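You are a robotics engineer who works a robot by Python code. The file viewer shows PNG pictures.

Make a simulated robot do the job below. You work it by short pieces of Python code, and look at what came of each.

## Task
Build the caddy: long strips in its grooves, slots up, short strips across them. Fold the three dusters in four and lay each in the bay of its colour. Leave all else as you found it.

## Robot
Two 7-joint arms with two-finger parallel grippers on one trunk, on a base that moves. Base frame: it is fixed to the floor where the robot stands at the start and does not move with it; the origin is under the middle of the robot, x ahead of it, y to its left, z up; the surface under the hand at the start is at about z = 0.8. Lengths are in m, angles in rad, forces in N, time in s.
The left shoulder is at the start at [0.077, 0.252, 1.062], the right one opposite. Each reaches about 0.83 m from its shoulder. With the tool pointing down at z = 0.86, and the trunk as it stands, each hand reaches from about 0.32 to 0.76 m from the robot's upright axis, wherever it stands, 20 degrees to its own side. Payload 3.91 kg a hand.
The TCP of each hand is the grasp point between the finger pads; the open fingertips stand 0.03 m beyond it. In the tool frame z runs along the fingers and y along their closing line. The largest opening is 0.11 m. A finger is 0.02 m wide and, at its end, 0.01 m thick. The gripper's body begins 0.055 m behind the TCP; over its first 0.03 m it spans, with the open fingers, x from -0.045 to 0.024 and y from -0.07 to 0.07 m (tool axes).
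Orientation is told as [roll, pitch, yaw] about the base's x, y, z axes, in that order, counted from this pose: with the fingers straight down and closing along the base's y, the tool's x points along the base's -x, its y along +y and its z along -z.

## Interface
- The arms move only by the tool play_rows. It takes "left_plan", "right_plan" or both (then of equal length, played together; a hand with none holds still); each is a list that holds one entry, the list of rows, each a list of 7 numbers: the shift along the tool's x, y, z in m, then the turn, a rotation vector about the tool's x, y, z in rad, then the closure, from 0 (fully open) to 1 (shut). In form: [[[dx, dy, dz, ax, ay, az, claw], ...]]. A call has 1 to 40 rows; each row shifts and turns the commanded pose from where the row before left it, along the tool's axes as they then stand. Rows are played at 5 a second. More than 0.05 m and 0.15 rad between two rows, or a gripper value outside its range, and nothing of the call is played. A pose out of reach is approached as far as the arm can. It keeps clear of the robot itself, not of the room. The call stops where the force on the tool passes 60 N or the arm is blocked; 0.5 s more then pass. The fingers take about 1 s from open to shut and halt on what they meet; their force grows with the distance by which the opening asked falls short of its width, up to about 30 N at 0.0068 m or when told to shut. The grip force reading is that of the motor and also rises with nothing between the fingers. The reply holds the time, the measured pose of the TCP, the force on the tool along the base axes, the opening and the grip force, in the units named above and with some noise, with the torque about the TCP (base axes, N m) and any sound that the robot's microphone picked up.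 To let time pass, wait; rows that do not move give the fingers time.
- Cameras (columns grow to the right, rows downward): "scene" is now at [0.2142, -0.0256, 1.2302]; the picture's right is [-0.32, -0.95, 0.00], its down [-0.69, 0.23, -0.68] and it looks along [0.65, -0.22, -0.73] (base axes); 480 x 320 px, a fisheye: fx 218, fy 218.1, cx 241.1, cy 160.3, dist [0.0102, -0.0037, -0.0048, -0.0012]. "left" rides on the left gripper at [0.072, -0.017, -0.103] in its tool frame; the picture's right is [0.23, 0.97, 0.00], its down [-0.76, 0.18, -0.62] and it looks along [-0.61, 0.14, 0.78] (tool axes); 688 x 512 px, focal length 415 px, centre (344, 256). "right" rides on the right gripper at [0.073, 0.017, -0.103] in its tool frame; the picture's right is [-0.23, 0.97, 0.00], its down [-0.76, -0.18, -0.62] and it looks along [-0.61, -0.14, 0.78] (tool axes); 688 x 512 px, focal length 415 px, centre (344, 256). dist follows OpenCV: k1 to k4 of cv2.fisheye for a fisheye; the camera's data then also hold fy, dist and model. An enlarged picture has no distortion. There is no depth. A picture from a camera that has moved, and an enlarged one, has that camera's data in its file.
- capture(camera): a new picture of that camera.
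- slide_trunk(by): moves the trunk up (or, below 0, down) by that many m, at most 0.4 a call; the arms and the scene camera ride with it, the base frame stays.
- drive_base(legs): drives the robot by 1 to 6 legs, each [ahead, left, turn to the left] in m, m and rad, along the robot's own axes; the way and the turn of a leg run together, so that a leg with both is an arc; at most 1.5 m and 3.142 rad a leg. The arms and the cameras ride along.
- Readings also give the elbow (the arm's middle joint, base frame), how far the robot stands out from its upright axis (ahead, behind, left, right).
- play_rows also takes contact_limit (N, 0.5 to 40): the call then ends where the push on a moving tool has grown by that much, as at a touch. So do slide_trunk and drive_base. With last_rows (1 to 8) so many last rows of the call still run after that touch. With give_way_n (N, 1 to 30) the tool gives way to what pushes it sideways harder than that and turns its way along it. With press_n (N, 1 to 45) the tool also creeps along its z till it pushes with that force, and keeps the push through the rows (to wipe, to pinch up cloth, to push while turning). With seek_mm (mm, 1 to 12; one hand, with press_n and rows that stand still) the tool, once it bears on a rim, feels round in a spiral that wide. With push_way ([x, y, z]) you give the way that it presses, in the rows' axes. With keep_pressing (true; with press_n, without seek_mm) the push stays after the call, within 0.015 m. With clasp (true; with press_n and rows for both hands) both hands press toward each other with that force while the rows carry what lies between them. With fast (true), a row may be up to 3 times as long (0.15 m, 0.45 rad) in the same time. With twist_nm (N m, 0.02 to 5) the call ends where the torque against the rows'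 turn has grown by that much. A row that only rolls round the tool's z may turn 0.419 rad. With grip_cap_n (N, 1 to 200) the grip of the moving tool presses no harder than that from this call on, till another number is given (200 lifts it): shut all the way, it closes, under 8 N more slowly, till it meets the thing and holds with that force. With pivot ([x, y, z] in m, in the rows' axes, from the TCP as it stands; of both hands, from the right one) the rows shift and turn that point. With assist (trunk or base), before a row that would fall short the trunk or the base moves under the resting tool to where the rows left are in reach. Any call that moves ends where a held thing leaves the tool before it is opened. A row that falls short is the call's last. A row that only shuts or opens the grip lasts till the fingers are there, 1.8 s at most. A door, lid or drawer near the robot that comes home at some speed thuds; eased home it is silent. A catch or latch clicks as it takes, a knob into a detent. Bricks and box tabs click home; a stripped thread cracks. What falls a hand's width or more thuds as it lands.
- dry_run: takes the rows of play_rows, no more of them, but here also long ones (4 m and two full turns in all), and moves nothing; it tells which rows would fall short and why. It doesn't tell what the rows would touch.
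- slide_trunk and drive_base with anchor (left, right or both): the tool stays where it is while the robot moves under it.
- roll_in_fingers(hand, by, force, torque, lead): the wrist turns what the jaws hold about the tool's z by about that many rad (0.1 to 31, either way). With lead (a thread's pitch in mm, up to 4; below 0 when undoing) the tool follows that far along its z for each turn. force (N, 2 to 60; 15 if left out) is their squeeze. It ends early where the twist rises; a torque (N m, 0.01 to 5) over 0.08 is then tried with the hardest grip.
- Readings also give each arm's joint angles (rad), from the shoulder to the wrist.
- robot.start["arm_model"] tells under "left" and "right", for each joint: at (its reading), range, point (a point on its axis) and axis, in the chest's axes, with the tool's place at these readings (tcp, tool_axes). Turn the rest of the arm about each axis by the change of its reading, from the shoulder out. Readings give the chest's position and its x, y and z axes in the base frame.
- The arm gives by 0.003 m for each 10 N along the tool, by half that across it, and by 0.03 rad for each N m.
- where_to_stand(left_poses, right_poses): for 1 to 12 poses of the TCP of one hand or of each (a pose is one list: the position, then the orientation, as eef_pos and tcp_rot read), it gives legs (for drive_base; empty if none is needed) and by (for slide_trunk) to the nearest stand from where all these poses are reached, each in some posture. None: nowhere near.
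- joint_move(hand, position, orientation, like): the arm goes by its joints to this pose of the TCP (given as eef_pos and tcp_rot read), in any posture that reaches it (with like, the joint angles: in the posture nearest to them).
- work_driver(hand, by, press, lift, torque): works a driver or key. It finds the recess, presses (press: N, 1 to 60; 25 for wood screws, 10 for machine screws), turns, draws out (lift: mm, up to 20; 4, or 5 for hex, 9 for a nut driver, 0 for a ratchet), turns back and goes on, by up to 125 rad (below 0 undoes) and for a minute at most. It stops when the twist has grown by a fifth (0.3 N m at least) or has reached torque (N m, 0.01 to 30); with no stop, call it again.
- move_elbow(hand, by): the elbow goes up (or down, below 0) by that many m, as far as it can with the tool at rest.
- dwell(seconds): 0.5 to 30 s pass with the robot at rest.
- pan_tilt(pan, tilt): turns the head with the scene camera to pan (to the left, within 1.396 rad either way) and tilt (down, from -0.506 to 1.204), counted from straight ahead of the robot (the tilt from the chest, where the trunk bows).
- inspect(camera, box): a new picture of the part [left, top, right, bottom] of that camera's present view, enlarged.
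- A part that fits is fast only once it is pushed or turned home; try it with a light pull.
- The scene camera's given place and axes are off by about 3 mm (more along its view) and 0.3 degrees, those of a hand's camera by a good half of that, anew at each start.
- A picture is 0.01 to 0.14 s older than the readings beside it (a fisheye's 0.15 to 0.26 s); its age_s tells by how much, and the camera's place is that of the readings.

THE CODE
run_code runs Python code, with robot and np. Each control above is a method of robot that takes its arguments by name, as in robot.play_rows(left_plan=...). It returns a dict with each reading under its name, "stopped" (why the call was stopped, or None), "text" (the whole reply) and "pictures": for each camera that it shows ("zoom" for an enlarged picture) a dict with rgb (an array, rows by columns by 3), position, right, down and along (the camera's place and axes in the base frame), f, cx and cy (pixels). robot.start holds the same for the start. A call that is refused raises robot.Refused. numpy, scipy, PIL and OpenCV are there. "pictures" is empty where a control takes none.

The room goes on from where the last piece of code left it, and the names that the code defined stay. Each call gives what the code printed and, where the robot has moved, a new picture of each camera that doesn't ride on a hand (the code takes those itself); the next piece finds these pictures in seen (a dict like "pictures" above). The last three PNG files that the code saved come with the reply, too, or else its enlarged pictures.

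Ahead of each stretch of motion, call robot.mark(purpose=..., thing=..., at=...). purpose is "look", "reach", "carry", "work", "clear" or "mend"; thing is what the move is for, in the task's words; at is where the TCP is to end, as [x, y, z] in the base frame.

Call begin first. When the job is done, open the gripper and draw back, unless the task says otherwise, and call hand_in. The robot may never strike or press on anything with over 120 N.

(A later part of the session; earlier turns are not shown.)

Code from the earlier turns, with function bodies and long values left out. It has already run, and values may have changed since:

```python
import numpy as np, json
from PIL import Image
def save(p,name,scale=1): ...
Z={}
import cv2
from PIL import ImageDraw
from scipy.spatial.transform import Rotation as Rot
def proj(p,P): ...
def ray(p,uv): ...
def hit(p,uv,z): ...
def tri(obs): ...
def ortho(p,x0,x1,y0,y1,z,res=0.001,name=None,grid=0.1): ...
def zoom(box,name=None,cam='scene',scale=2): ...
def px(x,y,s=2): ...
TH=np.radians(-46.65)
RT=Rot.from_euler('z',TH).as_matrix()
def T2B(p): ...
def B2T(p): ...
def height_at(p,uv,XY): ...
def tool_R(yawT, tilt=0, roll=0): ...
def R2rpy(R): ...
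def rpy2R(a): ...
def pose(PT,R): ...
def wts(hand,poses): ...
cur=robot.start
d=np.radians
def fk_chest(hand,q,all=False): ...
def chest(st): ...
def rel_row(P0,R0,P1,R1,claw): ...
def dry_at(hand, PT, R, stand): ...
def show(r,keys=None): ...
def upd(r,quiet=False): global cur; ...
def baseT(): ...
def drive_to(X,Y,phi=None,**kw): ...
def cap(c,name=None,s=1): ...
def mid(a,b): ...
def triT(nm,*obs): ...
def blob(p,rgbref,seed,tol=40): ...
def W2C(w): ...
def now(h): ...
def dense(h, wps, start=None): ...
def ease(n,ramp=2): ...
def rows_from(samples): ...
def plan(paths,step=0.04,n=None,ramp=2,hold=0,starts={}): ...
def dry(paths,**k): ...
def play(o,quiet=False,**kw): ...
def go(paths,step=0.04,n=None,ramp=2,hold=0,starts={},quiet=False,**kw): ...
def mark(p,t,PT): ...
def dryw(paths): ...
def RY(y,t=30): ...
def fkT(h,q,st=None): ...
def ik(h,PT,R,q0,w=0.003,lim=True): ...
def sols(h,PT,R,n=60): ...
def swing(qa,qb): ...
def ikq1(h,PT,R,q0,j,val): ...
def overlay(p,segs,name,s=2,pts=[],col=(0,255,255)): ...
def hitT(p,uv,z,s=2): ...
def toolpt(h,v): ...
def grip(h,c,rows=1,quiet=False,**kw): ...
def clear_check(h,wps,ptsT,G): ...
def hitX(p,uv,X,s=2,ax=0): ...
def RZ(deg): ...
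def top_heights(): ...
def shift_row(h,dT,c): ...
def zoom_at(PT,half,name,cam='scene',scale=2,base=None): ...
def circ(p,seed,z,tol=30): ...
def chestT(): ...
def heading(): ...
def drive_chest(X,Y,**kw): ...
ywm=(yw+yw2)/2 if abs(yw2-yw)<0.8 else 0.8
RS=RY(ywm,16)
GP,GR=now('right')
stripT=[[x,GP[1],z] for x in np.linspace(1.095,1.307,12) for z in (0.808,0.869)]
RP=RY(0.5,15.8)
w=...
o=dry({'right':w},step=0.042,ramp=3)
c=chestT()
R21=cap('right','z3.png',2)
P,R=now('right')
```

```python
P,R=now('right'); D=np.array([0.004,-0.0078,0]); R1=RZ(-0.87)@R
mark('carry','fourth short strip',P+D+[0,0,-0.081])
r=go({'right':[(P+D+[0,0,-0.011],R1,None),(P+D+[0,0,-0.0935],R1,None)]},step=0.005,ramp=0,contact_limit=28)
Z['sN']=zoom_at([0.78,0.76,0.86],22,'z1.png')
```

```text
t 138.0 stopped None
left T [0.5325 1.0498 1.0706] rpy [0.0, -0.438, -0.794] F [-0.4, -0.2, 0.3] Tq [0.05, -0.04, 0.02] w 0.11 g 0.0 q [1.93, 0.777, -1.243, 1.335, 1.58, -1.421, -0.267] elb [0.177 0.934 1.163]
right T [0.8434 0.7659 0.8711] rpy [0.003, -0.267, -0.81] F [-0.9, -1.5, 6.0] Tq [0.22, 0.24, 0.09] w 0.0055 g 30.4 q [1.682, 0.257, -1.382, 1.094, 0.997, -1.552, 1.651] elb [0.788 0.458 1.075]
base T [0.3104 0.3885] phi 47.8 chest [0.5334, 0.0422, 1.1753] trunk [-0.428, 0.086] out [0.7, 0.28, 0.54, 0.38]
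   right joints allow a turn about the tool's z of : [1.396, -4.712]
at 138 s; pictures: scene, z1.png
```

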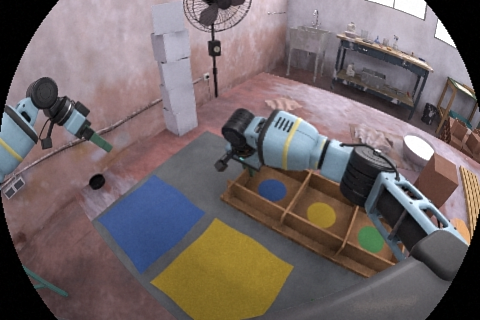

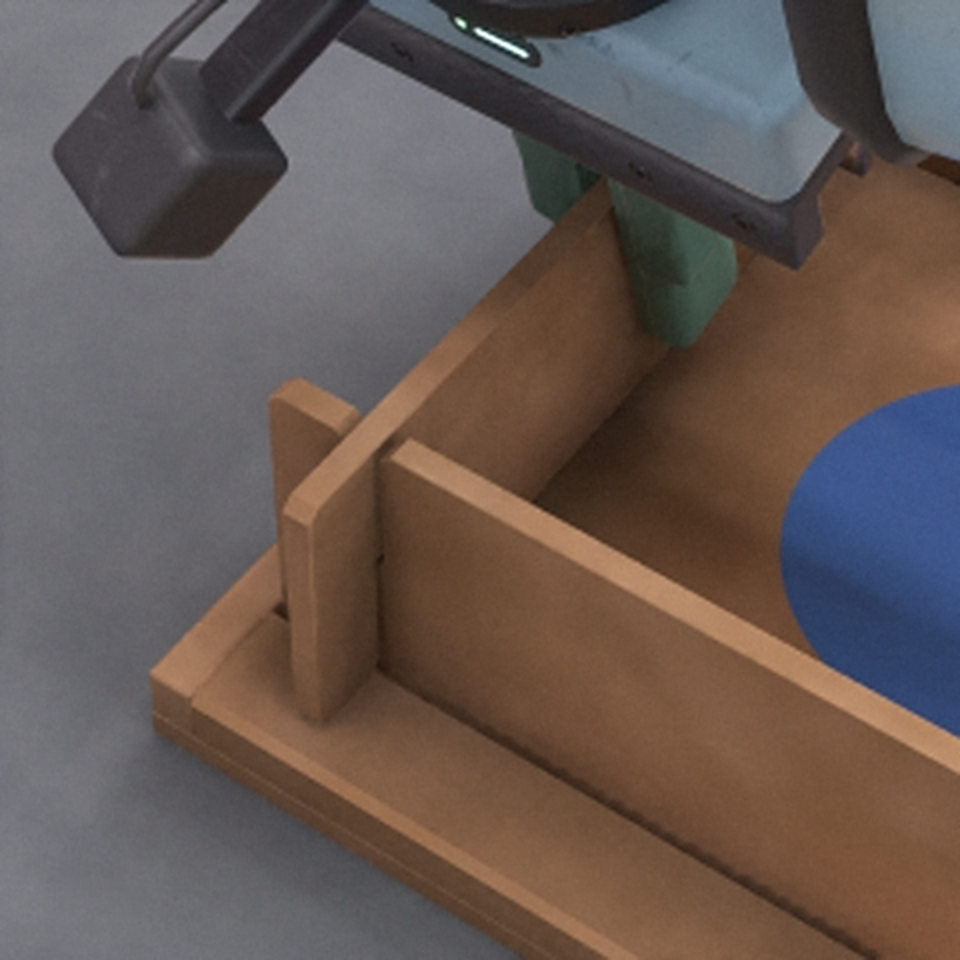

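```python
R22=cap('right','z1.png',2)
Z['sF']=zoom_at([0.93,0.76,0.86],24,'z2.png')
```

```text
at 138 s; pictures: z1.png, z2.png
```

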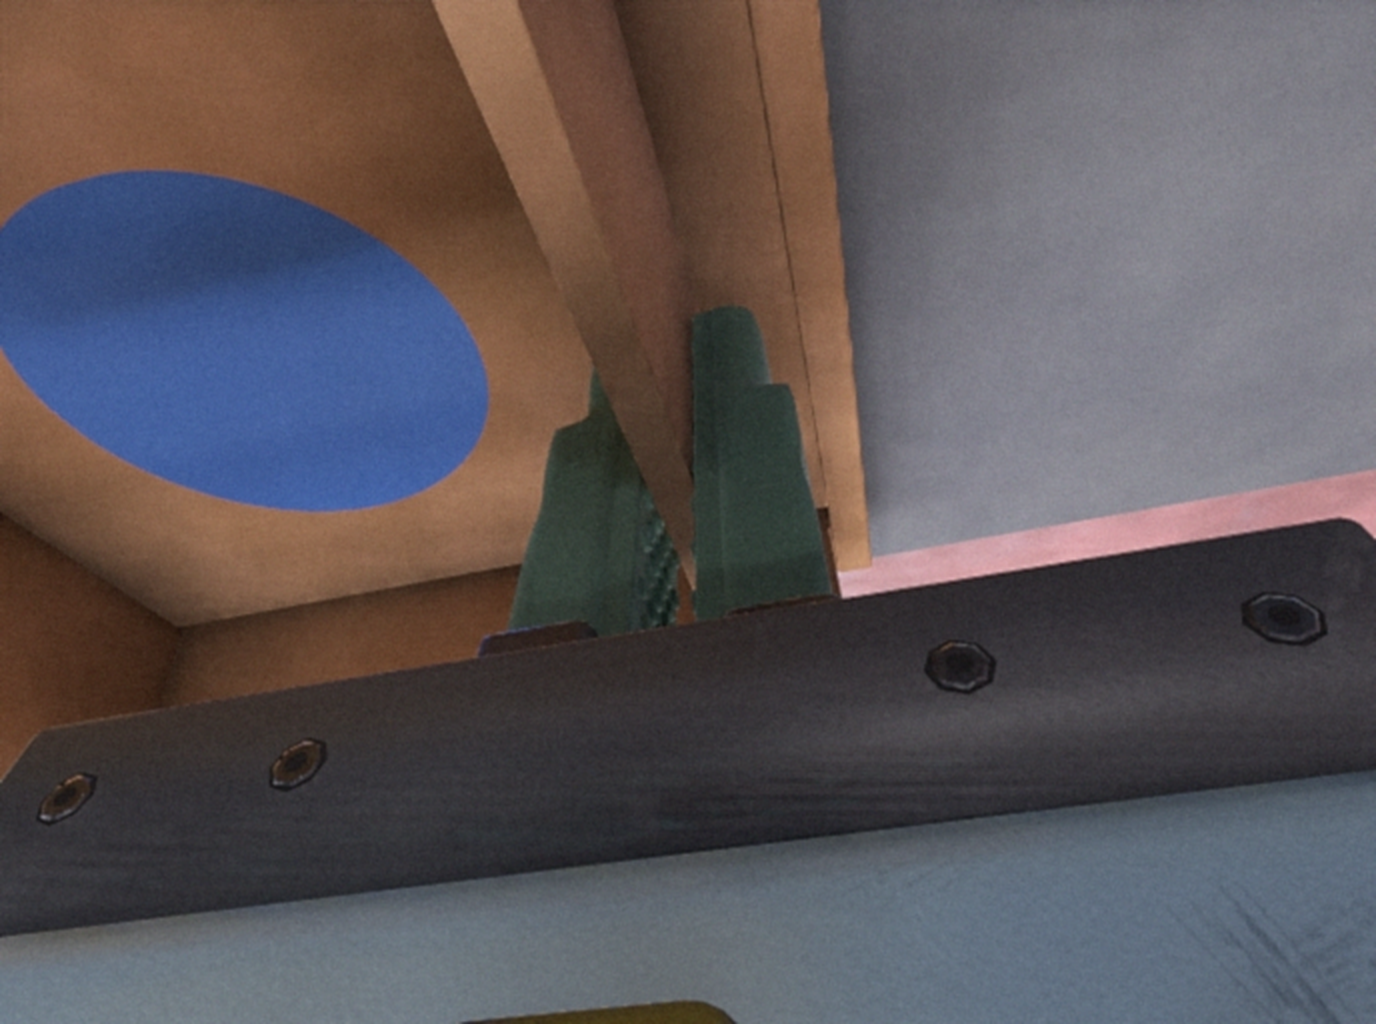

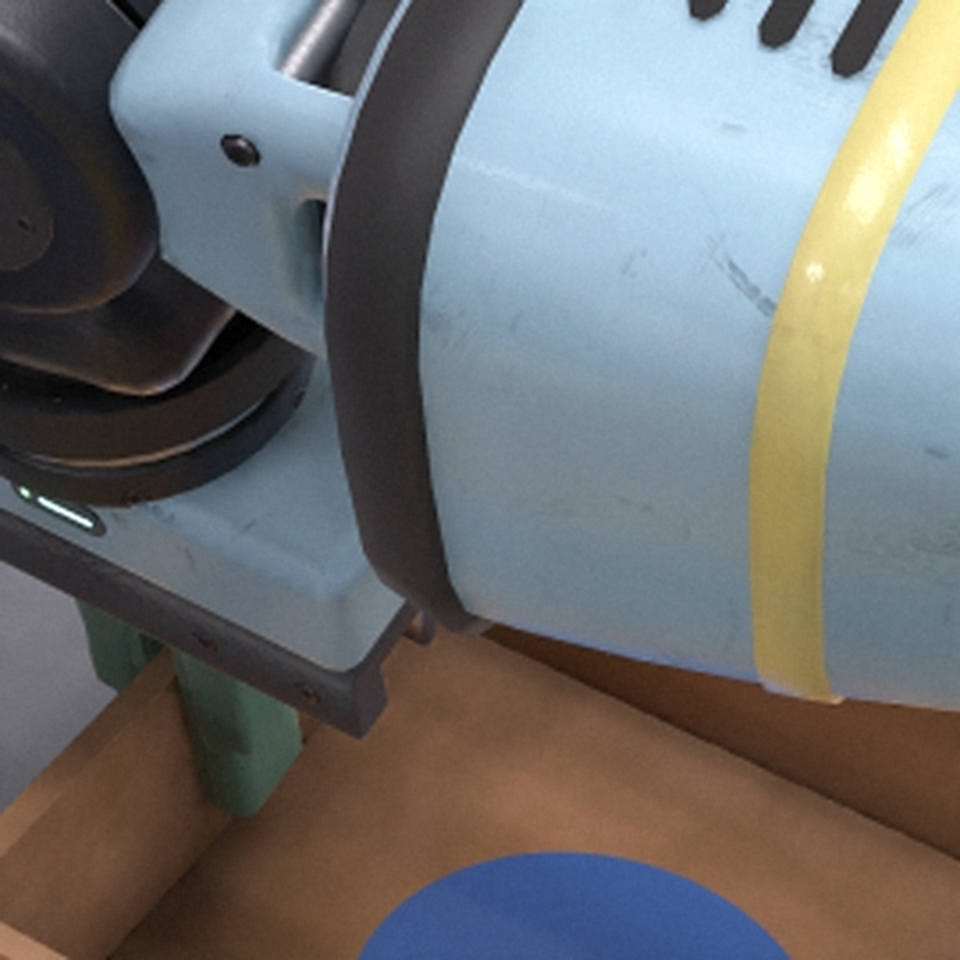

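```python
S5=cap('scene')
def orthoT(p,X0,X1,Y0,Y1,z,res=0.001,name=None,grid=0.05,pts=[]):
    xs=np.arange(X1,X0,-res); ys=np.arange(Y1,Y0,-res)
    X,Y=np.meshgrid(xs,ys,indexing='ij')
    PB=np.stack([X,Y,np.full_like(X,z)],-1)@RT.T
    uv=proj(p,PB).astype(np.float32)
    im=cv2.remap(p['rgb'],uv[...,0],uv[...,1],cv2.INTER_CUBIC)
    if name:
        I=Image.fromarray(im); D=ImageDraw.Draw(I,'RGBA')
        if grid:
            for x in np.arange(np.ceil(X0/grid)*grid,X1,grid):
                D.line([(0,(X1-x)/res),(I.width,(X1-x)/res)],fill=(255,255,255,70)); D.text((2,(X1-x)/res),f'{x:.2f}',fill=(255,0,0))
            for y in np.arange(np.ceil(Y0/grid)*grid,Y1,grid):
                D.line([((Y1-y)/res,0),((Y1-y)/res,I.height)],fill=(255,255,255,70)); D.text(((Y1-y)/res+2,2),f'{y:.2f}',fill=(255,0,0))
        for P in pts:
            u,v=(Y1-P[1])/res,(X1-P[0])/res; D.ellipse([u-3,v-3,u+3,v+3],outline=(255,0,0))
        I.save(name)
    return im
orthoT(S5,0.3,1.15,0.35,1.4,0.808,0.001,'z1.png');
Z['a']=zoom([85,165,215,285],'z2.png')
def dry_stand(paths,stand):
    X,Y,phi=stand; hb=TH+phi; h=heading(); x,y,_=cur['robot x, y, heading']
    Rz=Rot.from_euler('z',h-hb).as_matrix()
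    q={k:[(B2T(Rz@(T2B(P)-T2B([X,Y,0]))+np.array([x,y,0])),Rz@R,c) for P,R,c in w] for k,w in paths.items()}
    return dryw(q)
for Xb in [0.12,0.16,0.19]:
    print(Xb)
    dry_stand({'left':[([0.6,1.1,1.02],RY(-45,10),0),([0.445,1.0,0.92],RY(-90,0),0),([0.445,1.0,0.835],RY(-90,0),0),([0.55,1.0,0.95],RY(-90,0),0),([0.68,1.0,0.84],RY(-90,0),0)],
           'right':[([0.6,0.7,1.02],RY(45,10),0),([0.445,0.78,0.92],RY(90,0),0),([0.445,0.78,0.835],RY(90,0),0),([0.55,0.78,0.95],RY(90,0),0),([0.68,0.78,0.84],RY(90,0),0)]},(Xb,0.89,0))
```

```text
0.12
every row is in reach
0.16
every row is in reach
0.19
left hand would fall short: row 2 (row 2: joint 4 at its end (1 is at the shoulder); short by 0.024 m and 0.087 rad; another posture of the arm reaches the last pose; with assist the robot looks for a place from which the rows are in reach)
right hand would fall short: row 2 (row 2: joint 4 at its end (1 is at the shoulder); short by 0.023 m and 0.087 rad; another posture of the arm reaches the last pose; with assist the robot looks for a place from which the rows are in reach)
at 138 s; pictures: scene, z1.png, z2.png
```

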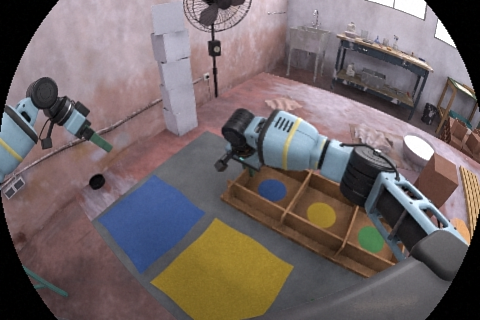

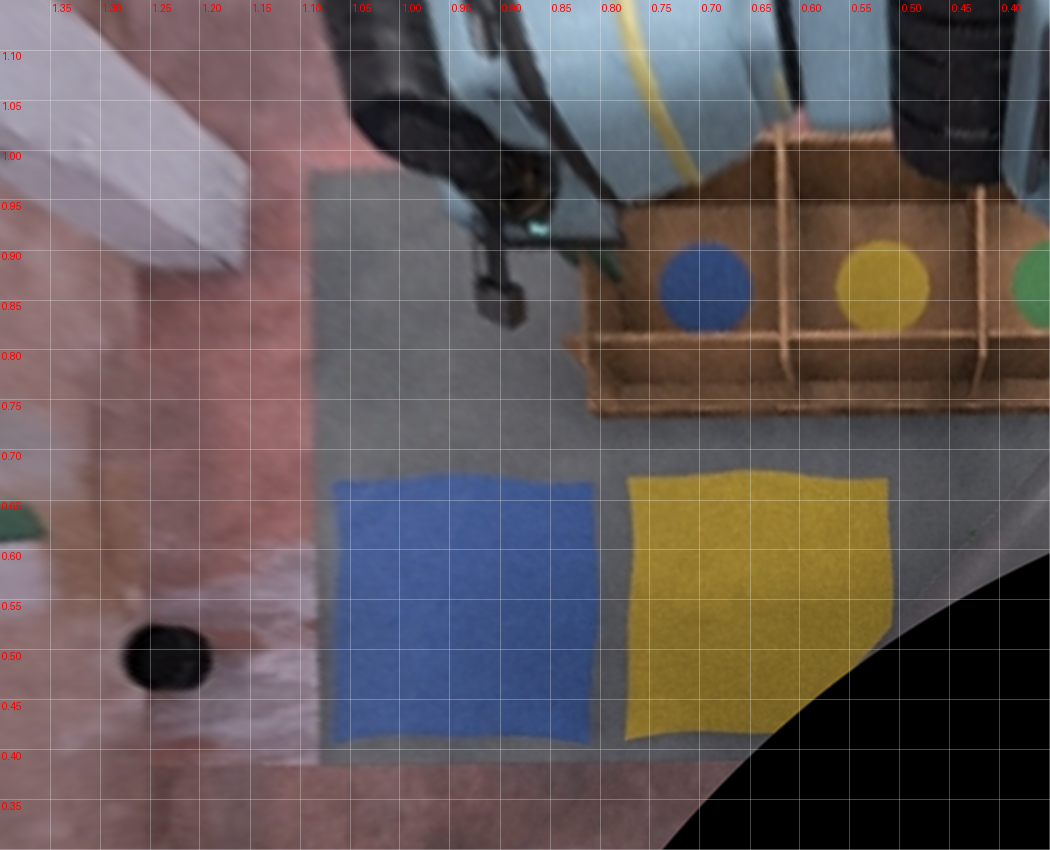

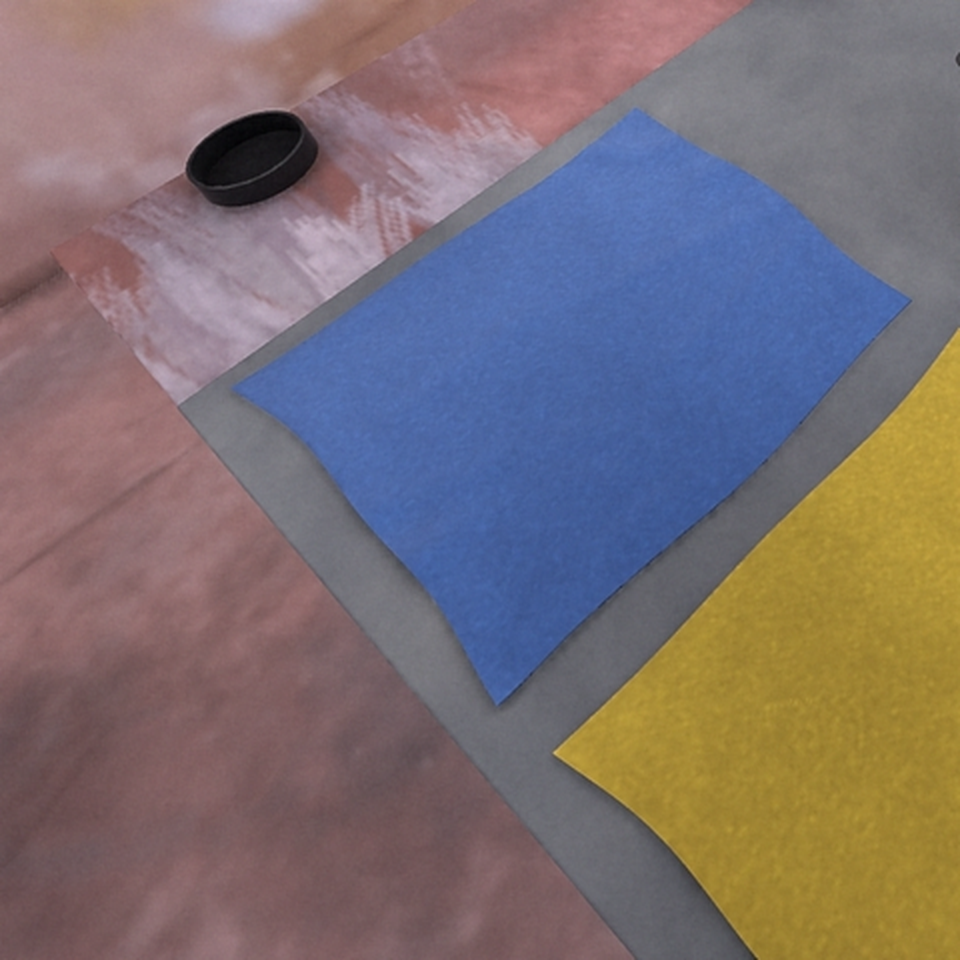

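```python
print('stool',B2T(hit(S5,(66,296),0)),B2T(hit(S5,(48,305),0)))
mark('clear','fourth short strip',now('right')[0]+[0,0,0.07])
play({'right':[shift_row('right',[0,0,0.003],W2C(0.022))]},True)
def rob2T(v):
    b,ph=baseT(); return np.array([b[0]+v[0]*np.cos(ph)-v[1]*np.sin(ph),b[1]+v[0]*np.sin(ph)+v[1]*np.cos(ph),v[2]])
ph=np.degrees(baseT()[1]); P,R=now('right')
pa={'right':[(P+[0,0,0.06],R,None),((P+rob2T([0.35,-0.2,0.98]))/2+[0,0,0.05],RY(ph+20,8),W2C(0.03)),(rob2T([0.35,-0.2,0.98]),RY(ph+90,0),W2C(0.035))],
    'left':[(rob2T([0.35,0.2,0.98]),RY(ph-90,0),W2C(0.035))]}
o=dry(pa,step=0.045)
```

```text
stool [-0.2338  1.5342  0.    ] [-0.4443  1.5878  0.    ]
rows 20
every row is in reach
at 139 s; pictures: scene
```

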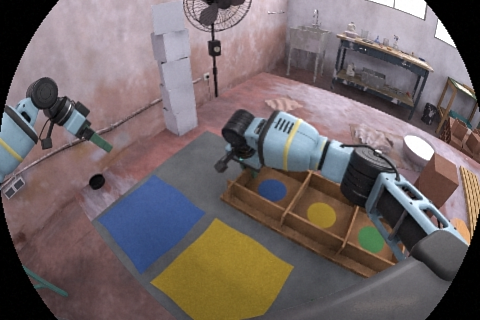

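```python
mark('reach','blue duster',rob2T([0.35,-0.2,0.98]))
play(o)
S6=cap('scene','scene.png',3)
Z['a']=zoom_at([0.9,0.73,0.86],26,'z1.png')
```

```text
t 143.0 stopped None
left T [0.3981 0.782  0.9794] rpy [-0.002, 0.0, -1.55] F [-0.1, 0.5, 0.0] Tq [-0.06, -0.01, 0.0] w 0.0362 g 0.0 q [1.836, 0.918, -1.401, 2.365, 1.546, -1.672, -0.129] elb [0.13  0.932 1.139]
right T [0.6942 0.514  0.9814] rpy [-0.002, 0.004, 1.593] F [0.1, 0.2, -0.2] Tq [-0.04, 0.02, 0.01] w 0.0345 g 0.1 q [1.785, 0.913, -1.337, 2.363, 1.538, -1.714, -0.14] elb [0.866 0.262 1.13 ]
base T [0.3104 0.3885] phi 47.8 chest [0.5336, 0.0423, 1.1756] trunk [-0.428, 0.086] out [0.41, 0.28, 0.57, 0.56]
   left joints allow a turn about the tool's z of : [2.793, -3.142]
   right joints allow a turn about the tool's z of : [3.142, -2.793]
at 143 s; pictures: scene, scene.png, z1.png
```

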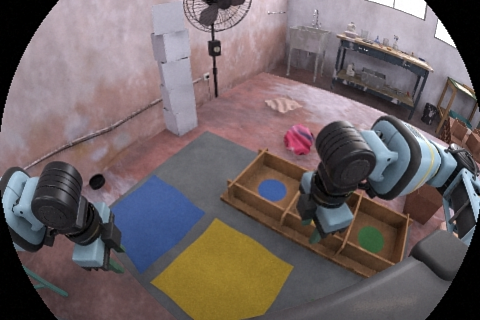

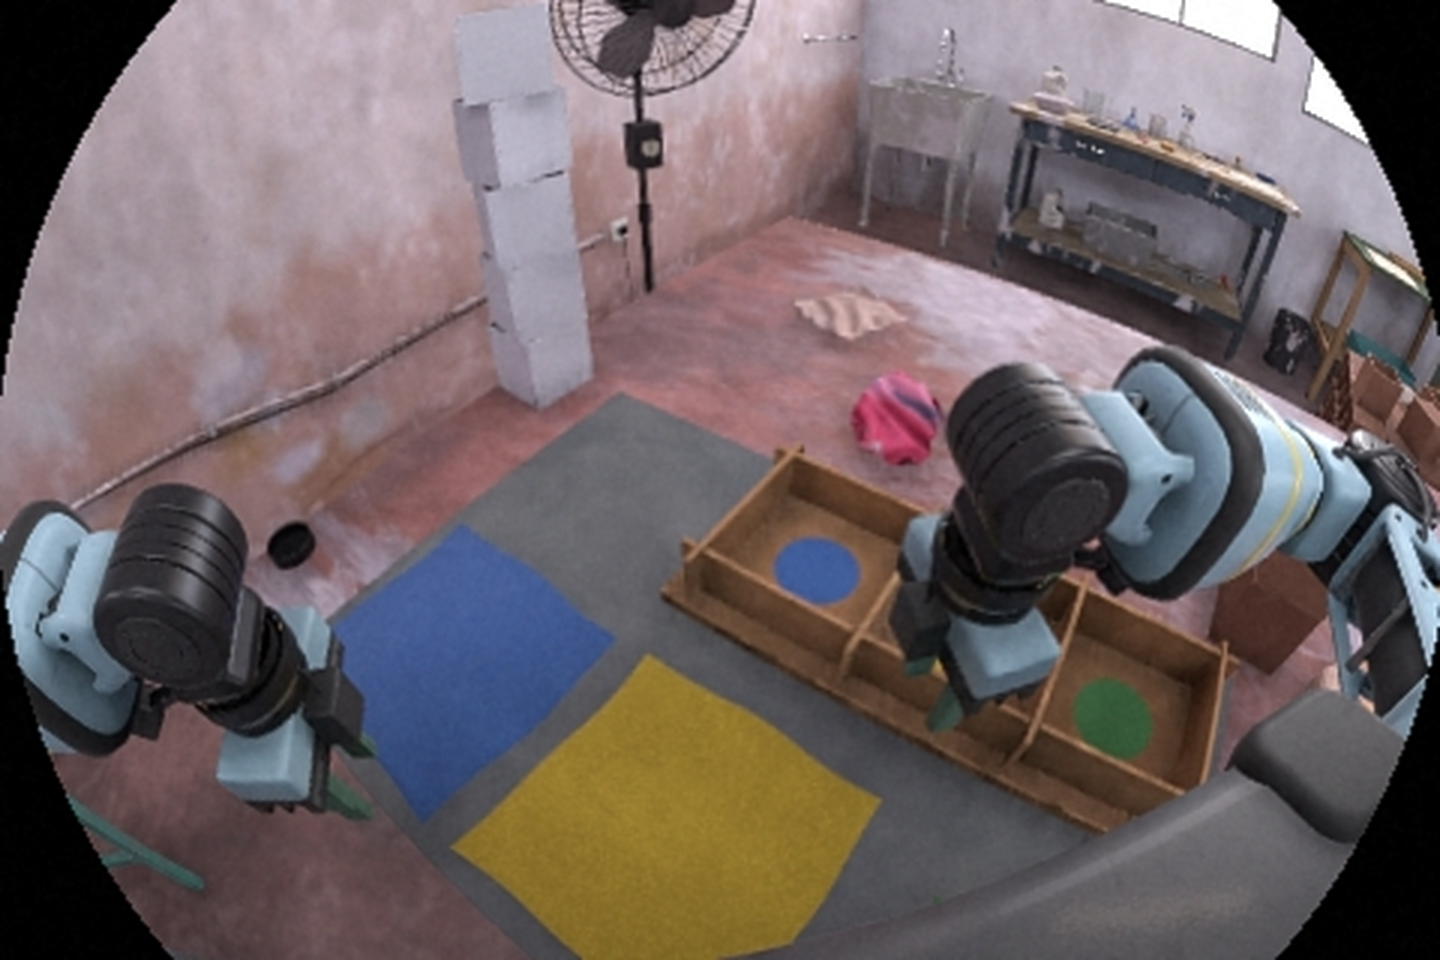

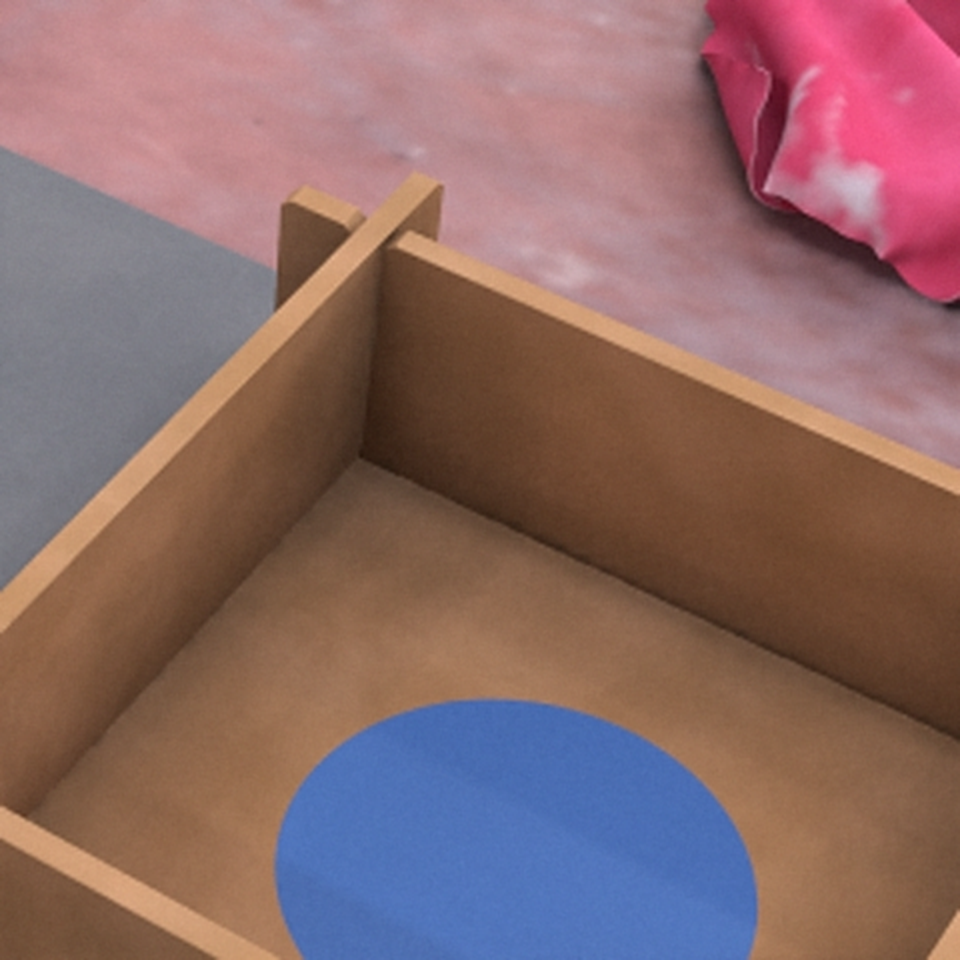

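```python
def drive_arc(X,Y,phi,**kw):
    b,ph=baseT(); dv=np.array([X,Y])-b; th=phi-ph
    body=np.array([dv[0]*np.cos(ph)+dv[1]*np.sin(ph),-dv[0]*np.sin(ph)+dv[1]*np.cos(ph)])
    V=np.eye(2) if abs(th)<1e-4 else np.array([[np.sin(th),-(1-np.cos(th))],[1-np.cos(th),np.sin(th)]])/th
    a,l=np.linalg.solve(V,body); print('leg',a,l,th)
    return robot.drive_base(legs=[[float(a),float(l),float(th)]],**kw)
mark('reach','blue duster',[0.47,0.737,0.98])
upd(drive_arc(0.12,0.937,d(0.4)))
mark('look','blue duster',[0.47,0.737,0.98])
upd(robot.pan_tilt(pan=0.0,tilt=0.9),True)
S7=cap('scene','scene.png',3); L7=cap('left','left.png',1.5); R7_=cap('right','right.png',1.5)
```

```text
leg 0.05159779874683624 0.5952315709351176 -0.8272147790473774
t 148.5 stopped None
left T [0.4665 1.1444 0.9796] rpy [-0.002, -0.002, -2.386] F [0.1, 0.5, 0.0] Tq [-0.06, 0.0, 0.0] w 0.0362 g 0.0 q [1.836, 0.918, -1.4, 2.365, 1.546, -1.67, -0.131] elb [0.398 1.444 1.139]
right T [0.4664 0.7453 0.9815] rpy [0.0, 0.004, 0.756] F [0.2, -0.2, 0.1] Tq [0.01, 0.04, 0.01] w 0.0345 g 0.1 q [1.785, 0.909, -1.337, 2.363, 1.538, -1.714, -0.136] elb [0.396 0.449 1.13 ]
base T [0.1128 0.9464] phi -0.16 chest [0.7935, 0.5376, 1.1755] trunk [-0.428, 0.086] out [0.41, 0.28, 0.57, 0.56]
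at 150 s; pictures: scene, scene.png, left.png, right.png
```

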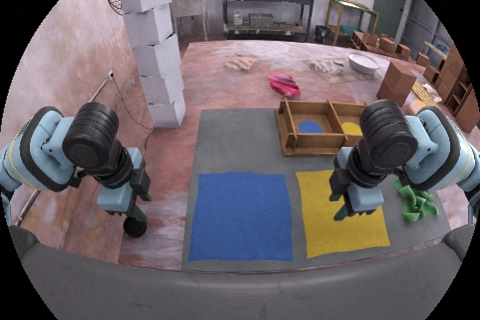

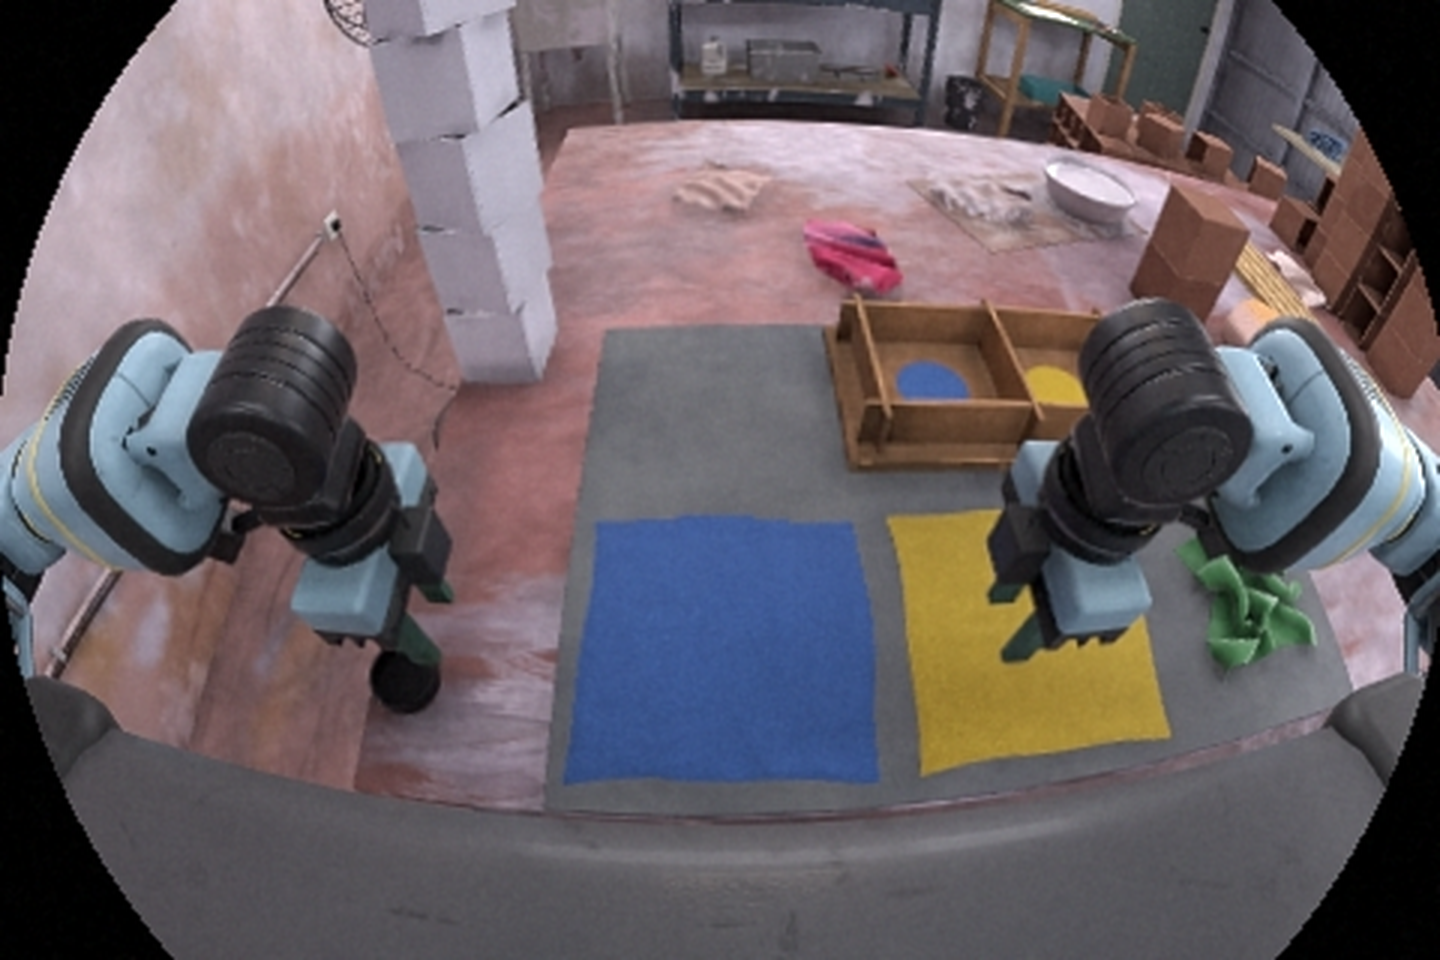

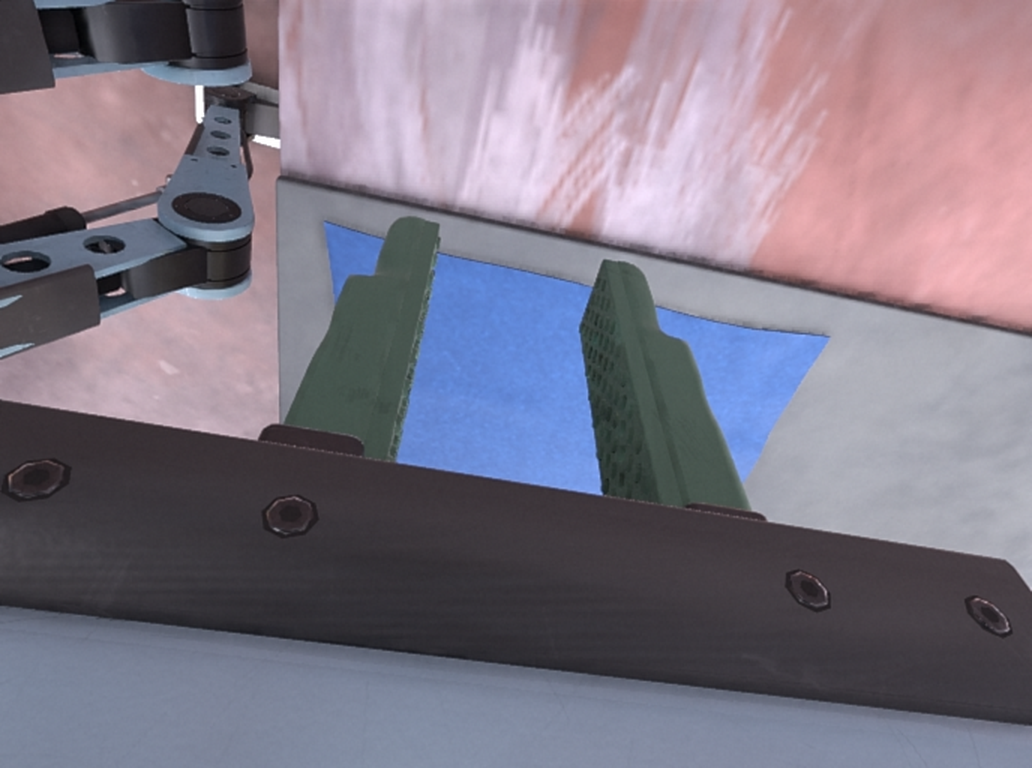

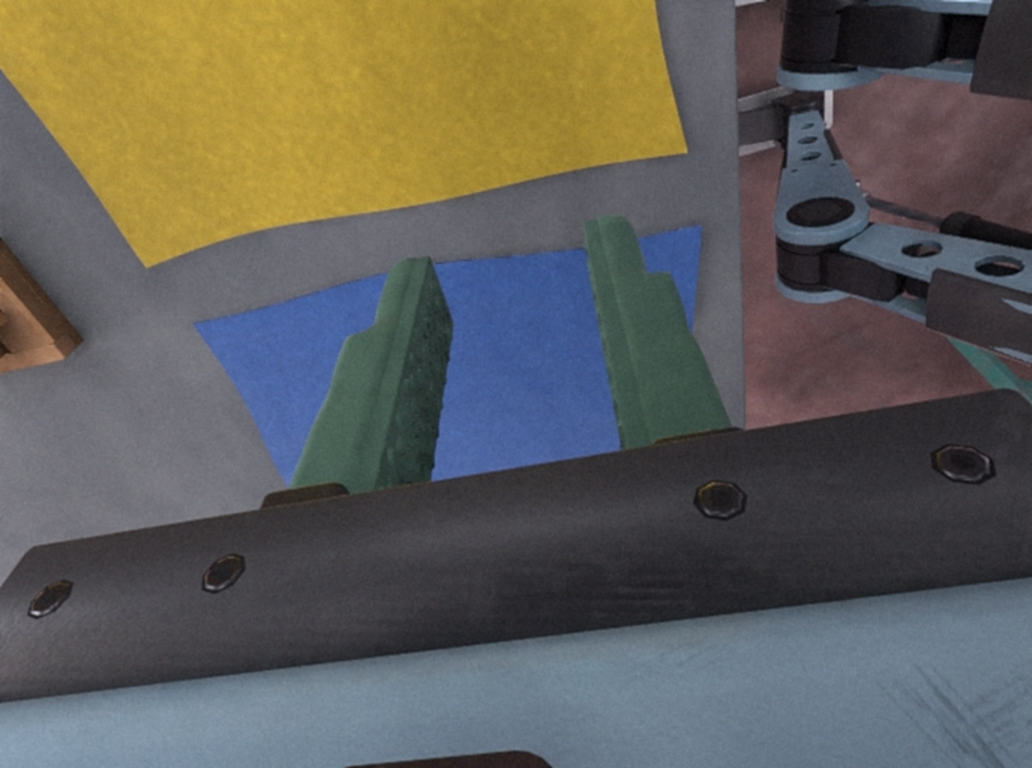

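```python
def colormask(rgb,name):
    hsv=cv2.cvtColor(rgb,cv2.COLOR_RGB2HSV); H,S,V=hsv[...,0].astype(int),hsv[...,1],hsv[...,2]
    if name=='blue': m=(H>100)&(H<125)&(S>95)&(V>35)
    elif name=='yellow': m=(H>18)&(H<34)&(S>130)&(V>60)
    else: m=(H>45)&(H<72)&(S>70)&(V>25)
    return m.astype(np.uint8)
Z['B']=zoom([180,160,302,270],'z1.png')
print({a:(b if a!='rgb' else b.shape) for a,b in Z['B'].items()})
orthoT(Z['B'],0.36,0.76,0.74,1.14,0.808,0.0005,'z2.png');
for z in [0.805,0.81]:
    print(z,'L',hitT(L7,(324,222),z,1.5),hitT(L7,(831,336),z,1.5),'R',hitT(R7_,(701,226),z,1.5),hitT(R7_,(195,323),z,1.5))
    print('   S',[hitT(S7,uv,z,3) for uv in [(564,782),(597,522),(879,783),(853,522)]])
```

```text
{'position': array([0.8877, 0.4369, 1.3372]), 'right': array([-0.7292, -0.6844,  0.    ]), 'down': array([-0.5358,  0.5709, -0.6221]), 'along': array([ 0.4257, -0.4536, -0.7829]), 'f': 763.1, 'cx': 240.3, 'cy': 24.6, 'age_s': 0.203, 'rgb': (480, 480, 3)}
0.805 L [0.3893 1.0752 0.805 ] [0.658  1.0709 0.805 ] R [0.3916 0.8162 0.805 ] [0.6565 0.8103 0.805 ]
   S [array([0.4026, 1.0758, 0.805 ]), array([0.6635, 1.0722, 0.805 ]), array([0.4014, 0.8192, 0.805 ]), array([0.6627, 0.8151, 0.805 ])]
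0.81 L [0.3904 1.0777 0.81  ] [0.6543 1.0735 0.81  ] R [0.3926 0.8137 0.81  ] [0.6527 0.8078 0.81  ]
   S [array([0.4016, 1.0745, 0.81  ]), array([0.66 , 1.071, 0.81 ]), array([0.4003, 0.8204, 0.81  ]), array([0.6593, 0.8163, 0.81  ])]
at 150 s; pictures: z1.png, z2.png
```

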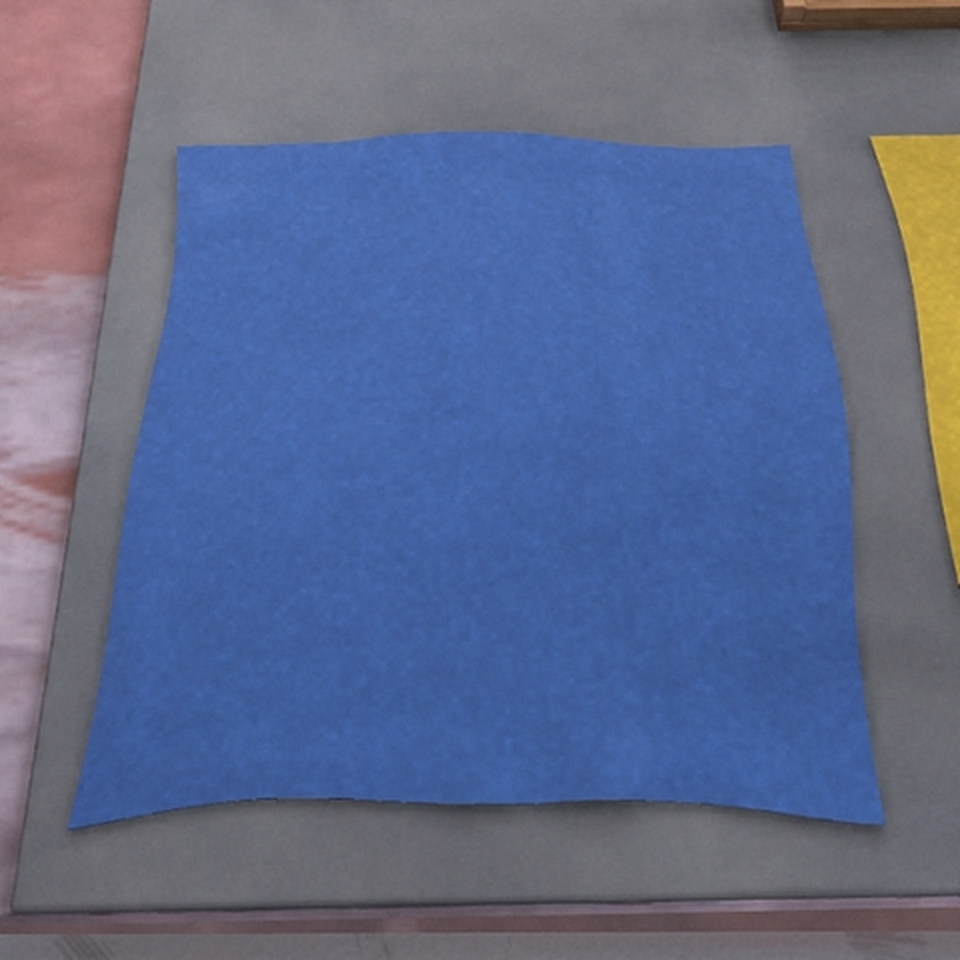

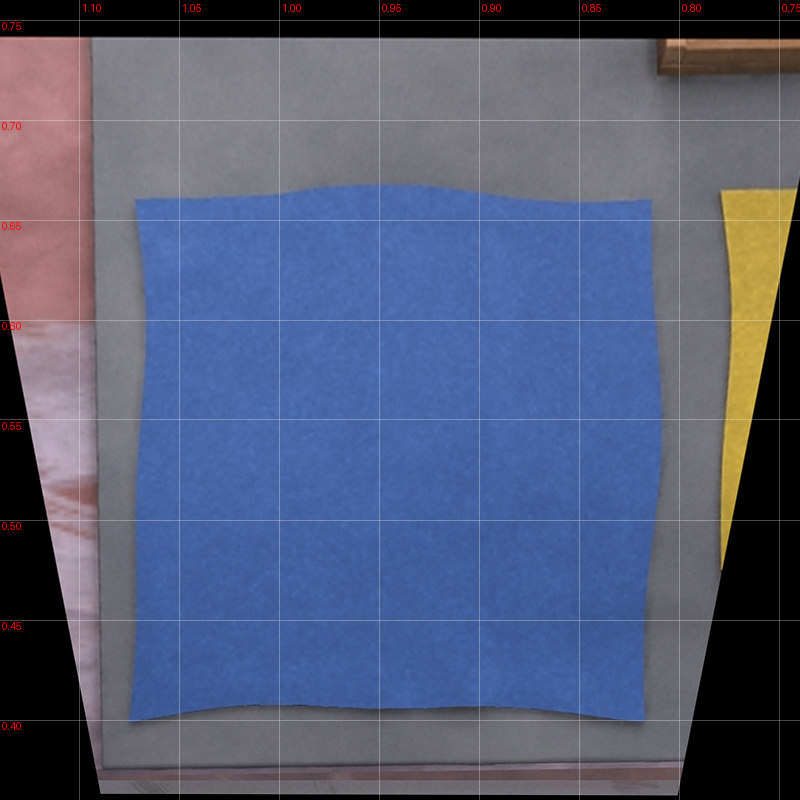

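```python
RL=RY(-90,0); RR=RY(90,0)
mark('reach','blue duster',[0.42,0.83,0.848])
pa={'left':[([0.43,1.075,0.90],RL,None),([0.42,1.061,0.848],RL,None)],'right':[([0.431,0.816,0.90],RR,None),([0.421,0.830,0.848],RR,None)]}
o=dry(pa,step=0.03); play(o)
def both(name='hands.png',box=None):
    a=cap('left'); b=cap('right')
    A=a['rgb'][:340][::-1,::-1]; B=b['rgb'][:340][::-1,::-1]
    Image.fromarray(np.vstack([A,B])).resize((1032,1020),Image.LANCZOS).save(name); return a,b
La,Ra=both()
```

```text
rows 7
every row is in reach
t 151.5 stopped None
left T [0.4198 1.0609 0.8478] rpy [0.0, -0.002, -2.386] F [0.2, 0.6, 0.0] Tq [-0.08, 0.02, 0.0] w 0.0362 g 0.0 q [1.583, 0.63, -1.656, 2.323, 1.117, -1.56, 0.14] elb [0.437 1.369 1.054]
right T [0.4203 0.83   0.8475] rpy [0.0, 0.0, 0.757] F [0.0, -0.3, -0.2] Tq [0.03, 0.01, 0.01] w 0.0345 g 0.1 q [1.522, 0.63, -1.59, 2.32, 1.098, -1.609, 0.108] elb [0.427 0.521 1.039]
base T [0.1128 0.9462] phi -0.16 chest [0.7935, 0.5372, 1.1755] trunk [-0.428, 0.086] out [0.39, 0.28, 0.49, 0.48]
   left joints allow a turn about the tool's z of : [3.316, -3.142]
   right joints allow a turn about the tool's z of : [3.142, -3.316]
at 151 s; pictures: scene, hands.png
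```

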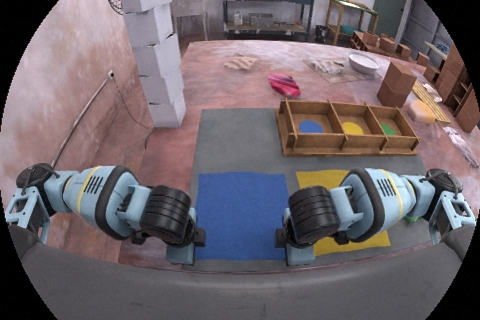

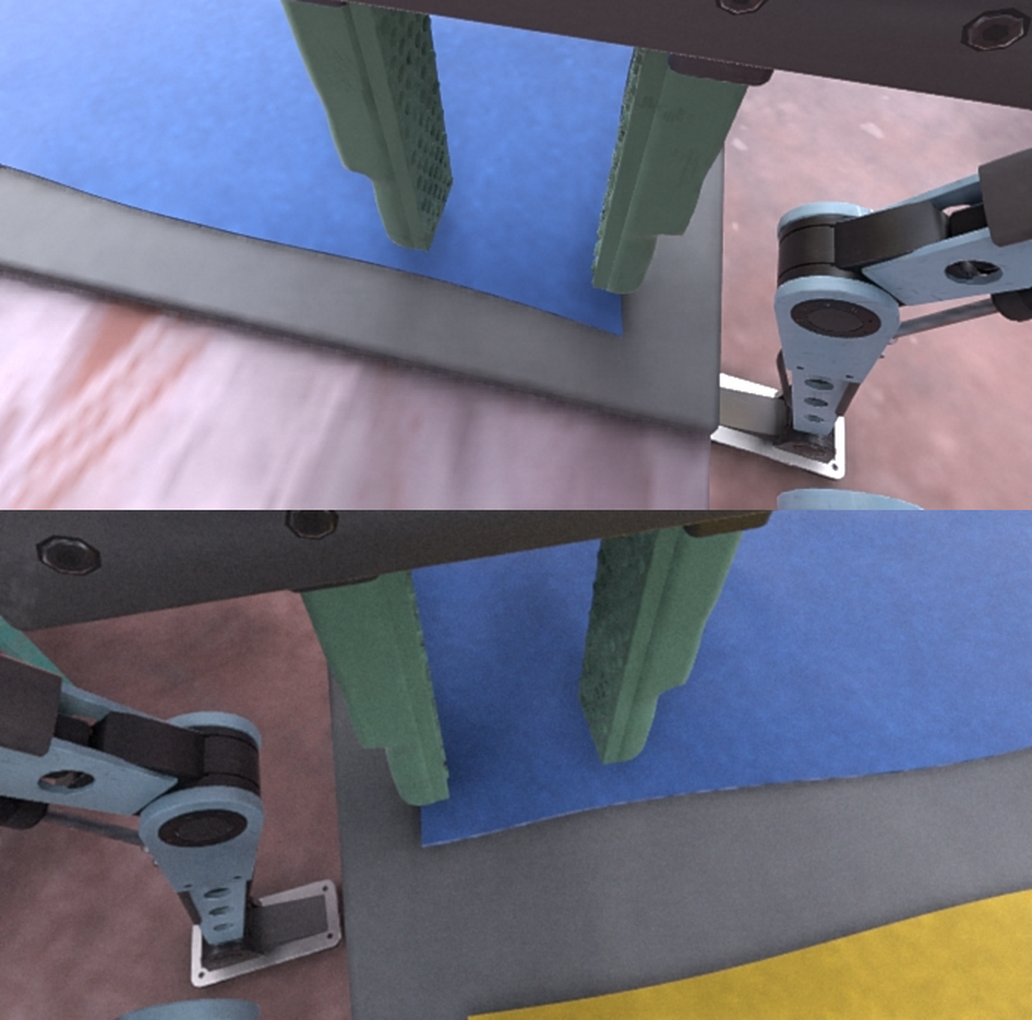

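```python
def still(c,n=1): return [[0,0,0,0,0,0,float(c)]]*n
def pinch_rows(w0,pre=5,steps=None):
    ws=steps if steps is not None else [w for w in np.arange(w0-0.006,0.012,-0.006)]
    return still(W2C(w0),pre)+[[0,0,0,0,0,0,W2C(w)] for w in ws]+still(1.0,2)
mark('work','blue duster',[0.421,0.83,0.838])
rows=pinch_rows(0.035,5); print(len(rows))
o={h:[shift_row(h,[0.002,0,-0.003],W2C(0.035))]+rows for h in ['left','right']}
r=play(o,press_n=7)
La,Ra=both()
```

```text
10
t 155.6 stopped None
left T [0.4216 1.06   0.8385] rpy [0.005, -0.005, -2.382] F [-1.0, -0.3, 7.6] Tq [-0.08, 0.03, 0.02] w 0.0017 g 21.8 q [1.564, 0.63, -1.665, 2.306, 1.086, -1.546, 0.133] elb [0.434 1.369 1.048]
right T [0.4227 0.8306 0.8389] rpy [0.0, -0.003, 0.759] F [-0.6, -0.2, 8.2] Tq [-0.01, 0.04, 0.04] w 0.0023 g 28.2 q [1.506, 0.63, -1.599, 2.297, 1.077, -1.593, 0.091] elb [0.425 0.522 1.035]
base T [0.1128 0.9462] phi -0.16 chest [0.7931, 0.5375, 1.1755] trunk [-0.428, 0.086] out [0.39, 0.28, 0.49, 0.48]
   left_mean force : [-1.02, 0.95, 6.1]
   right_mean force : [-0.3, -0.04, 6.34]
   left joints allow a turn about the tool's z of : [3.316, -3.142]
   right joints allow a turn about the tool's z of : [3.142, -3.316]
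at 156 s; pictures: scene, hands.png
```

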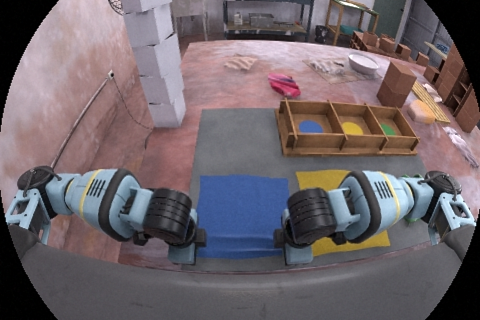

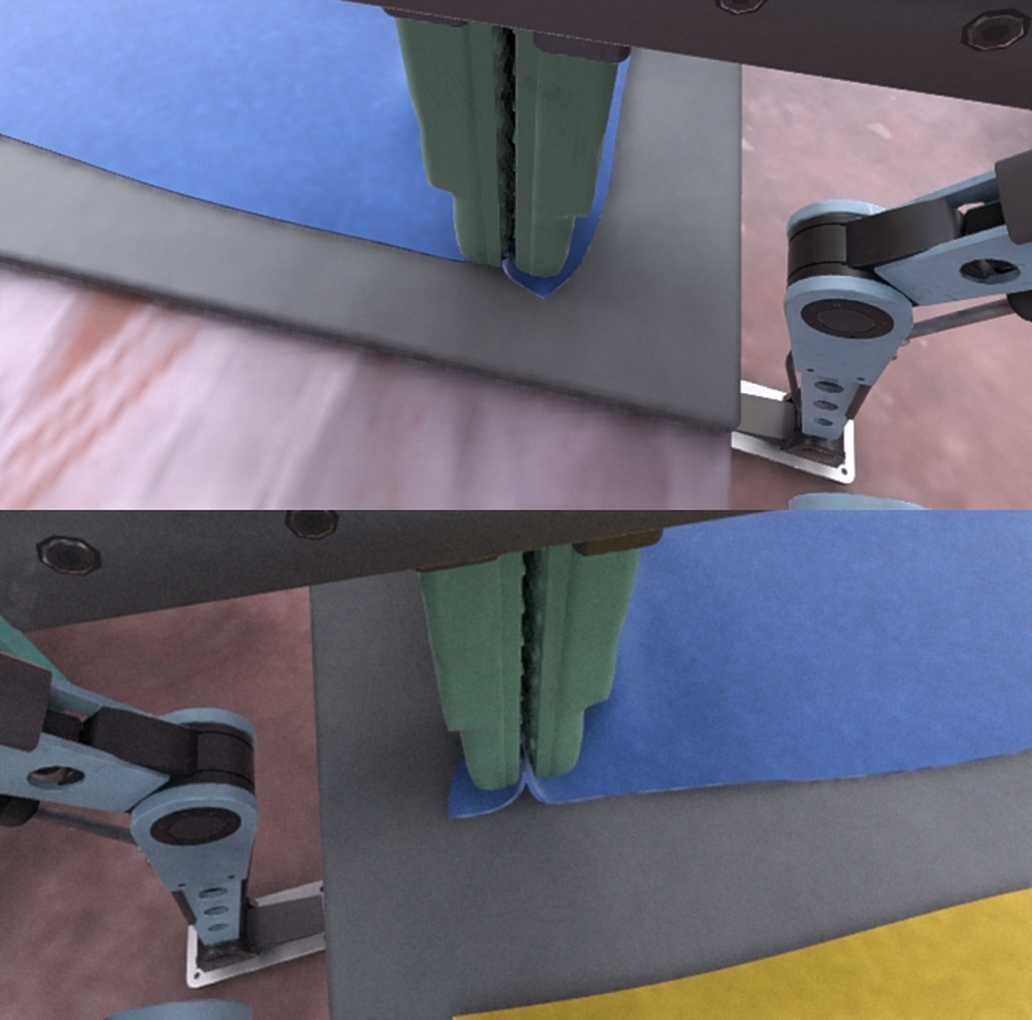

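```python
def zoomhand(h,name,box=(250,100,440,240)):
    p=robot.inspect(camera=h,box=list(box))['pictures']['zoom']; return p
def bothz(name='handsz.png',box=(250,90,450,240)):
    a=zoomhand('left',None,box); b=zoomhand('right',None,box)
    Image.fromarray(np.hstack([a['rgb'][::-1,::-1],b['rgb'][::-1,::-1]])).save(name); return a,b
bothz()
Z['B']=zoom([180,160,302,275],'z1.png')
orthoT(Z['B'],0.36,0.76,0.74,1.14,0.81,0.0005,'z2.png');
```

```text
at 156 s; pictures: handsz.png, z1.png, z2.png
```

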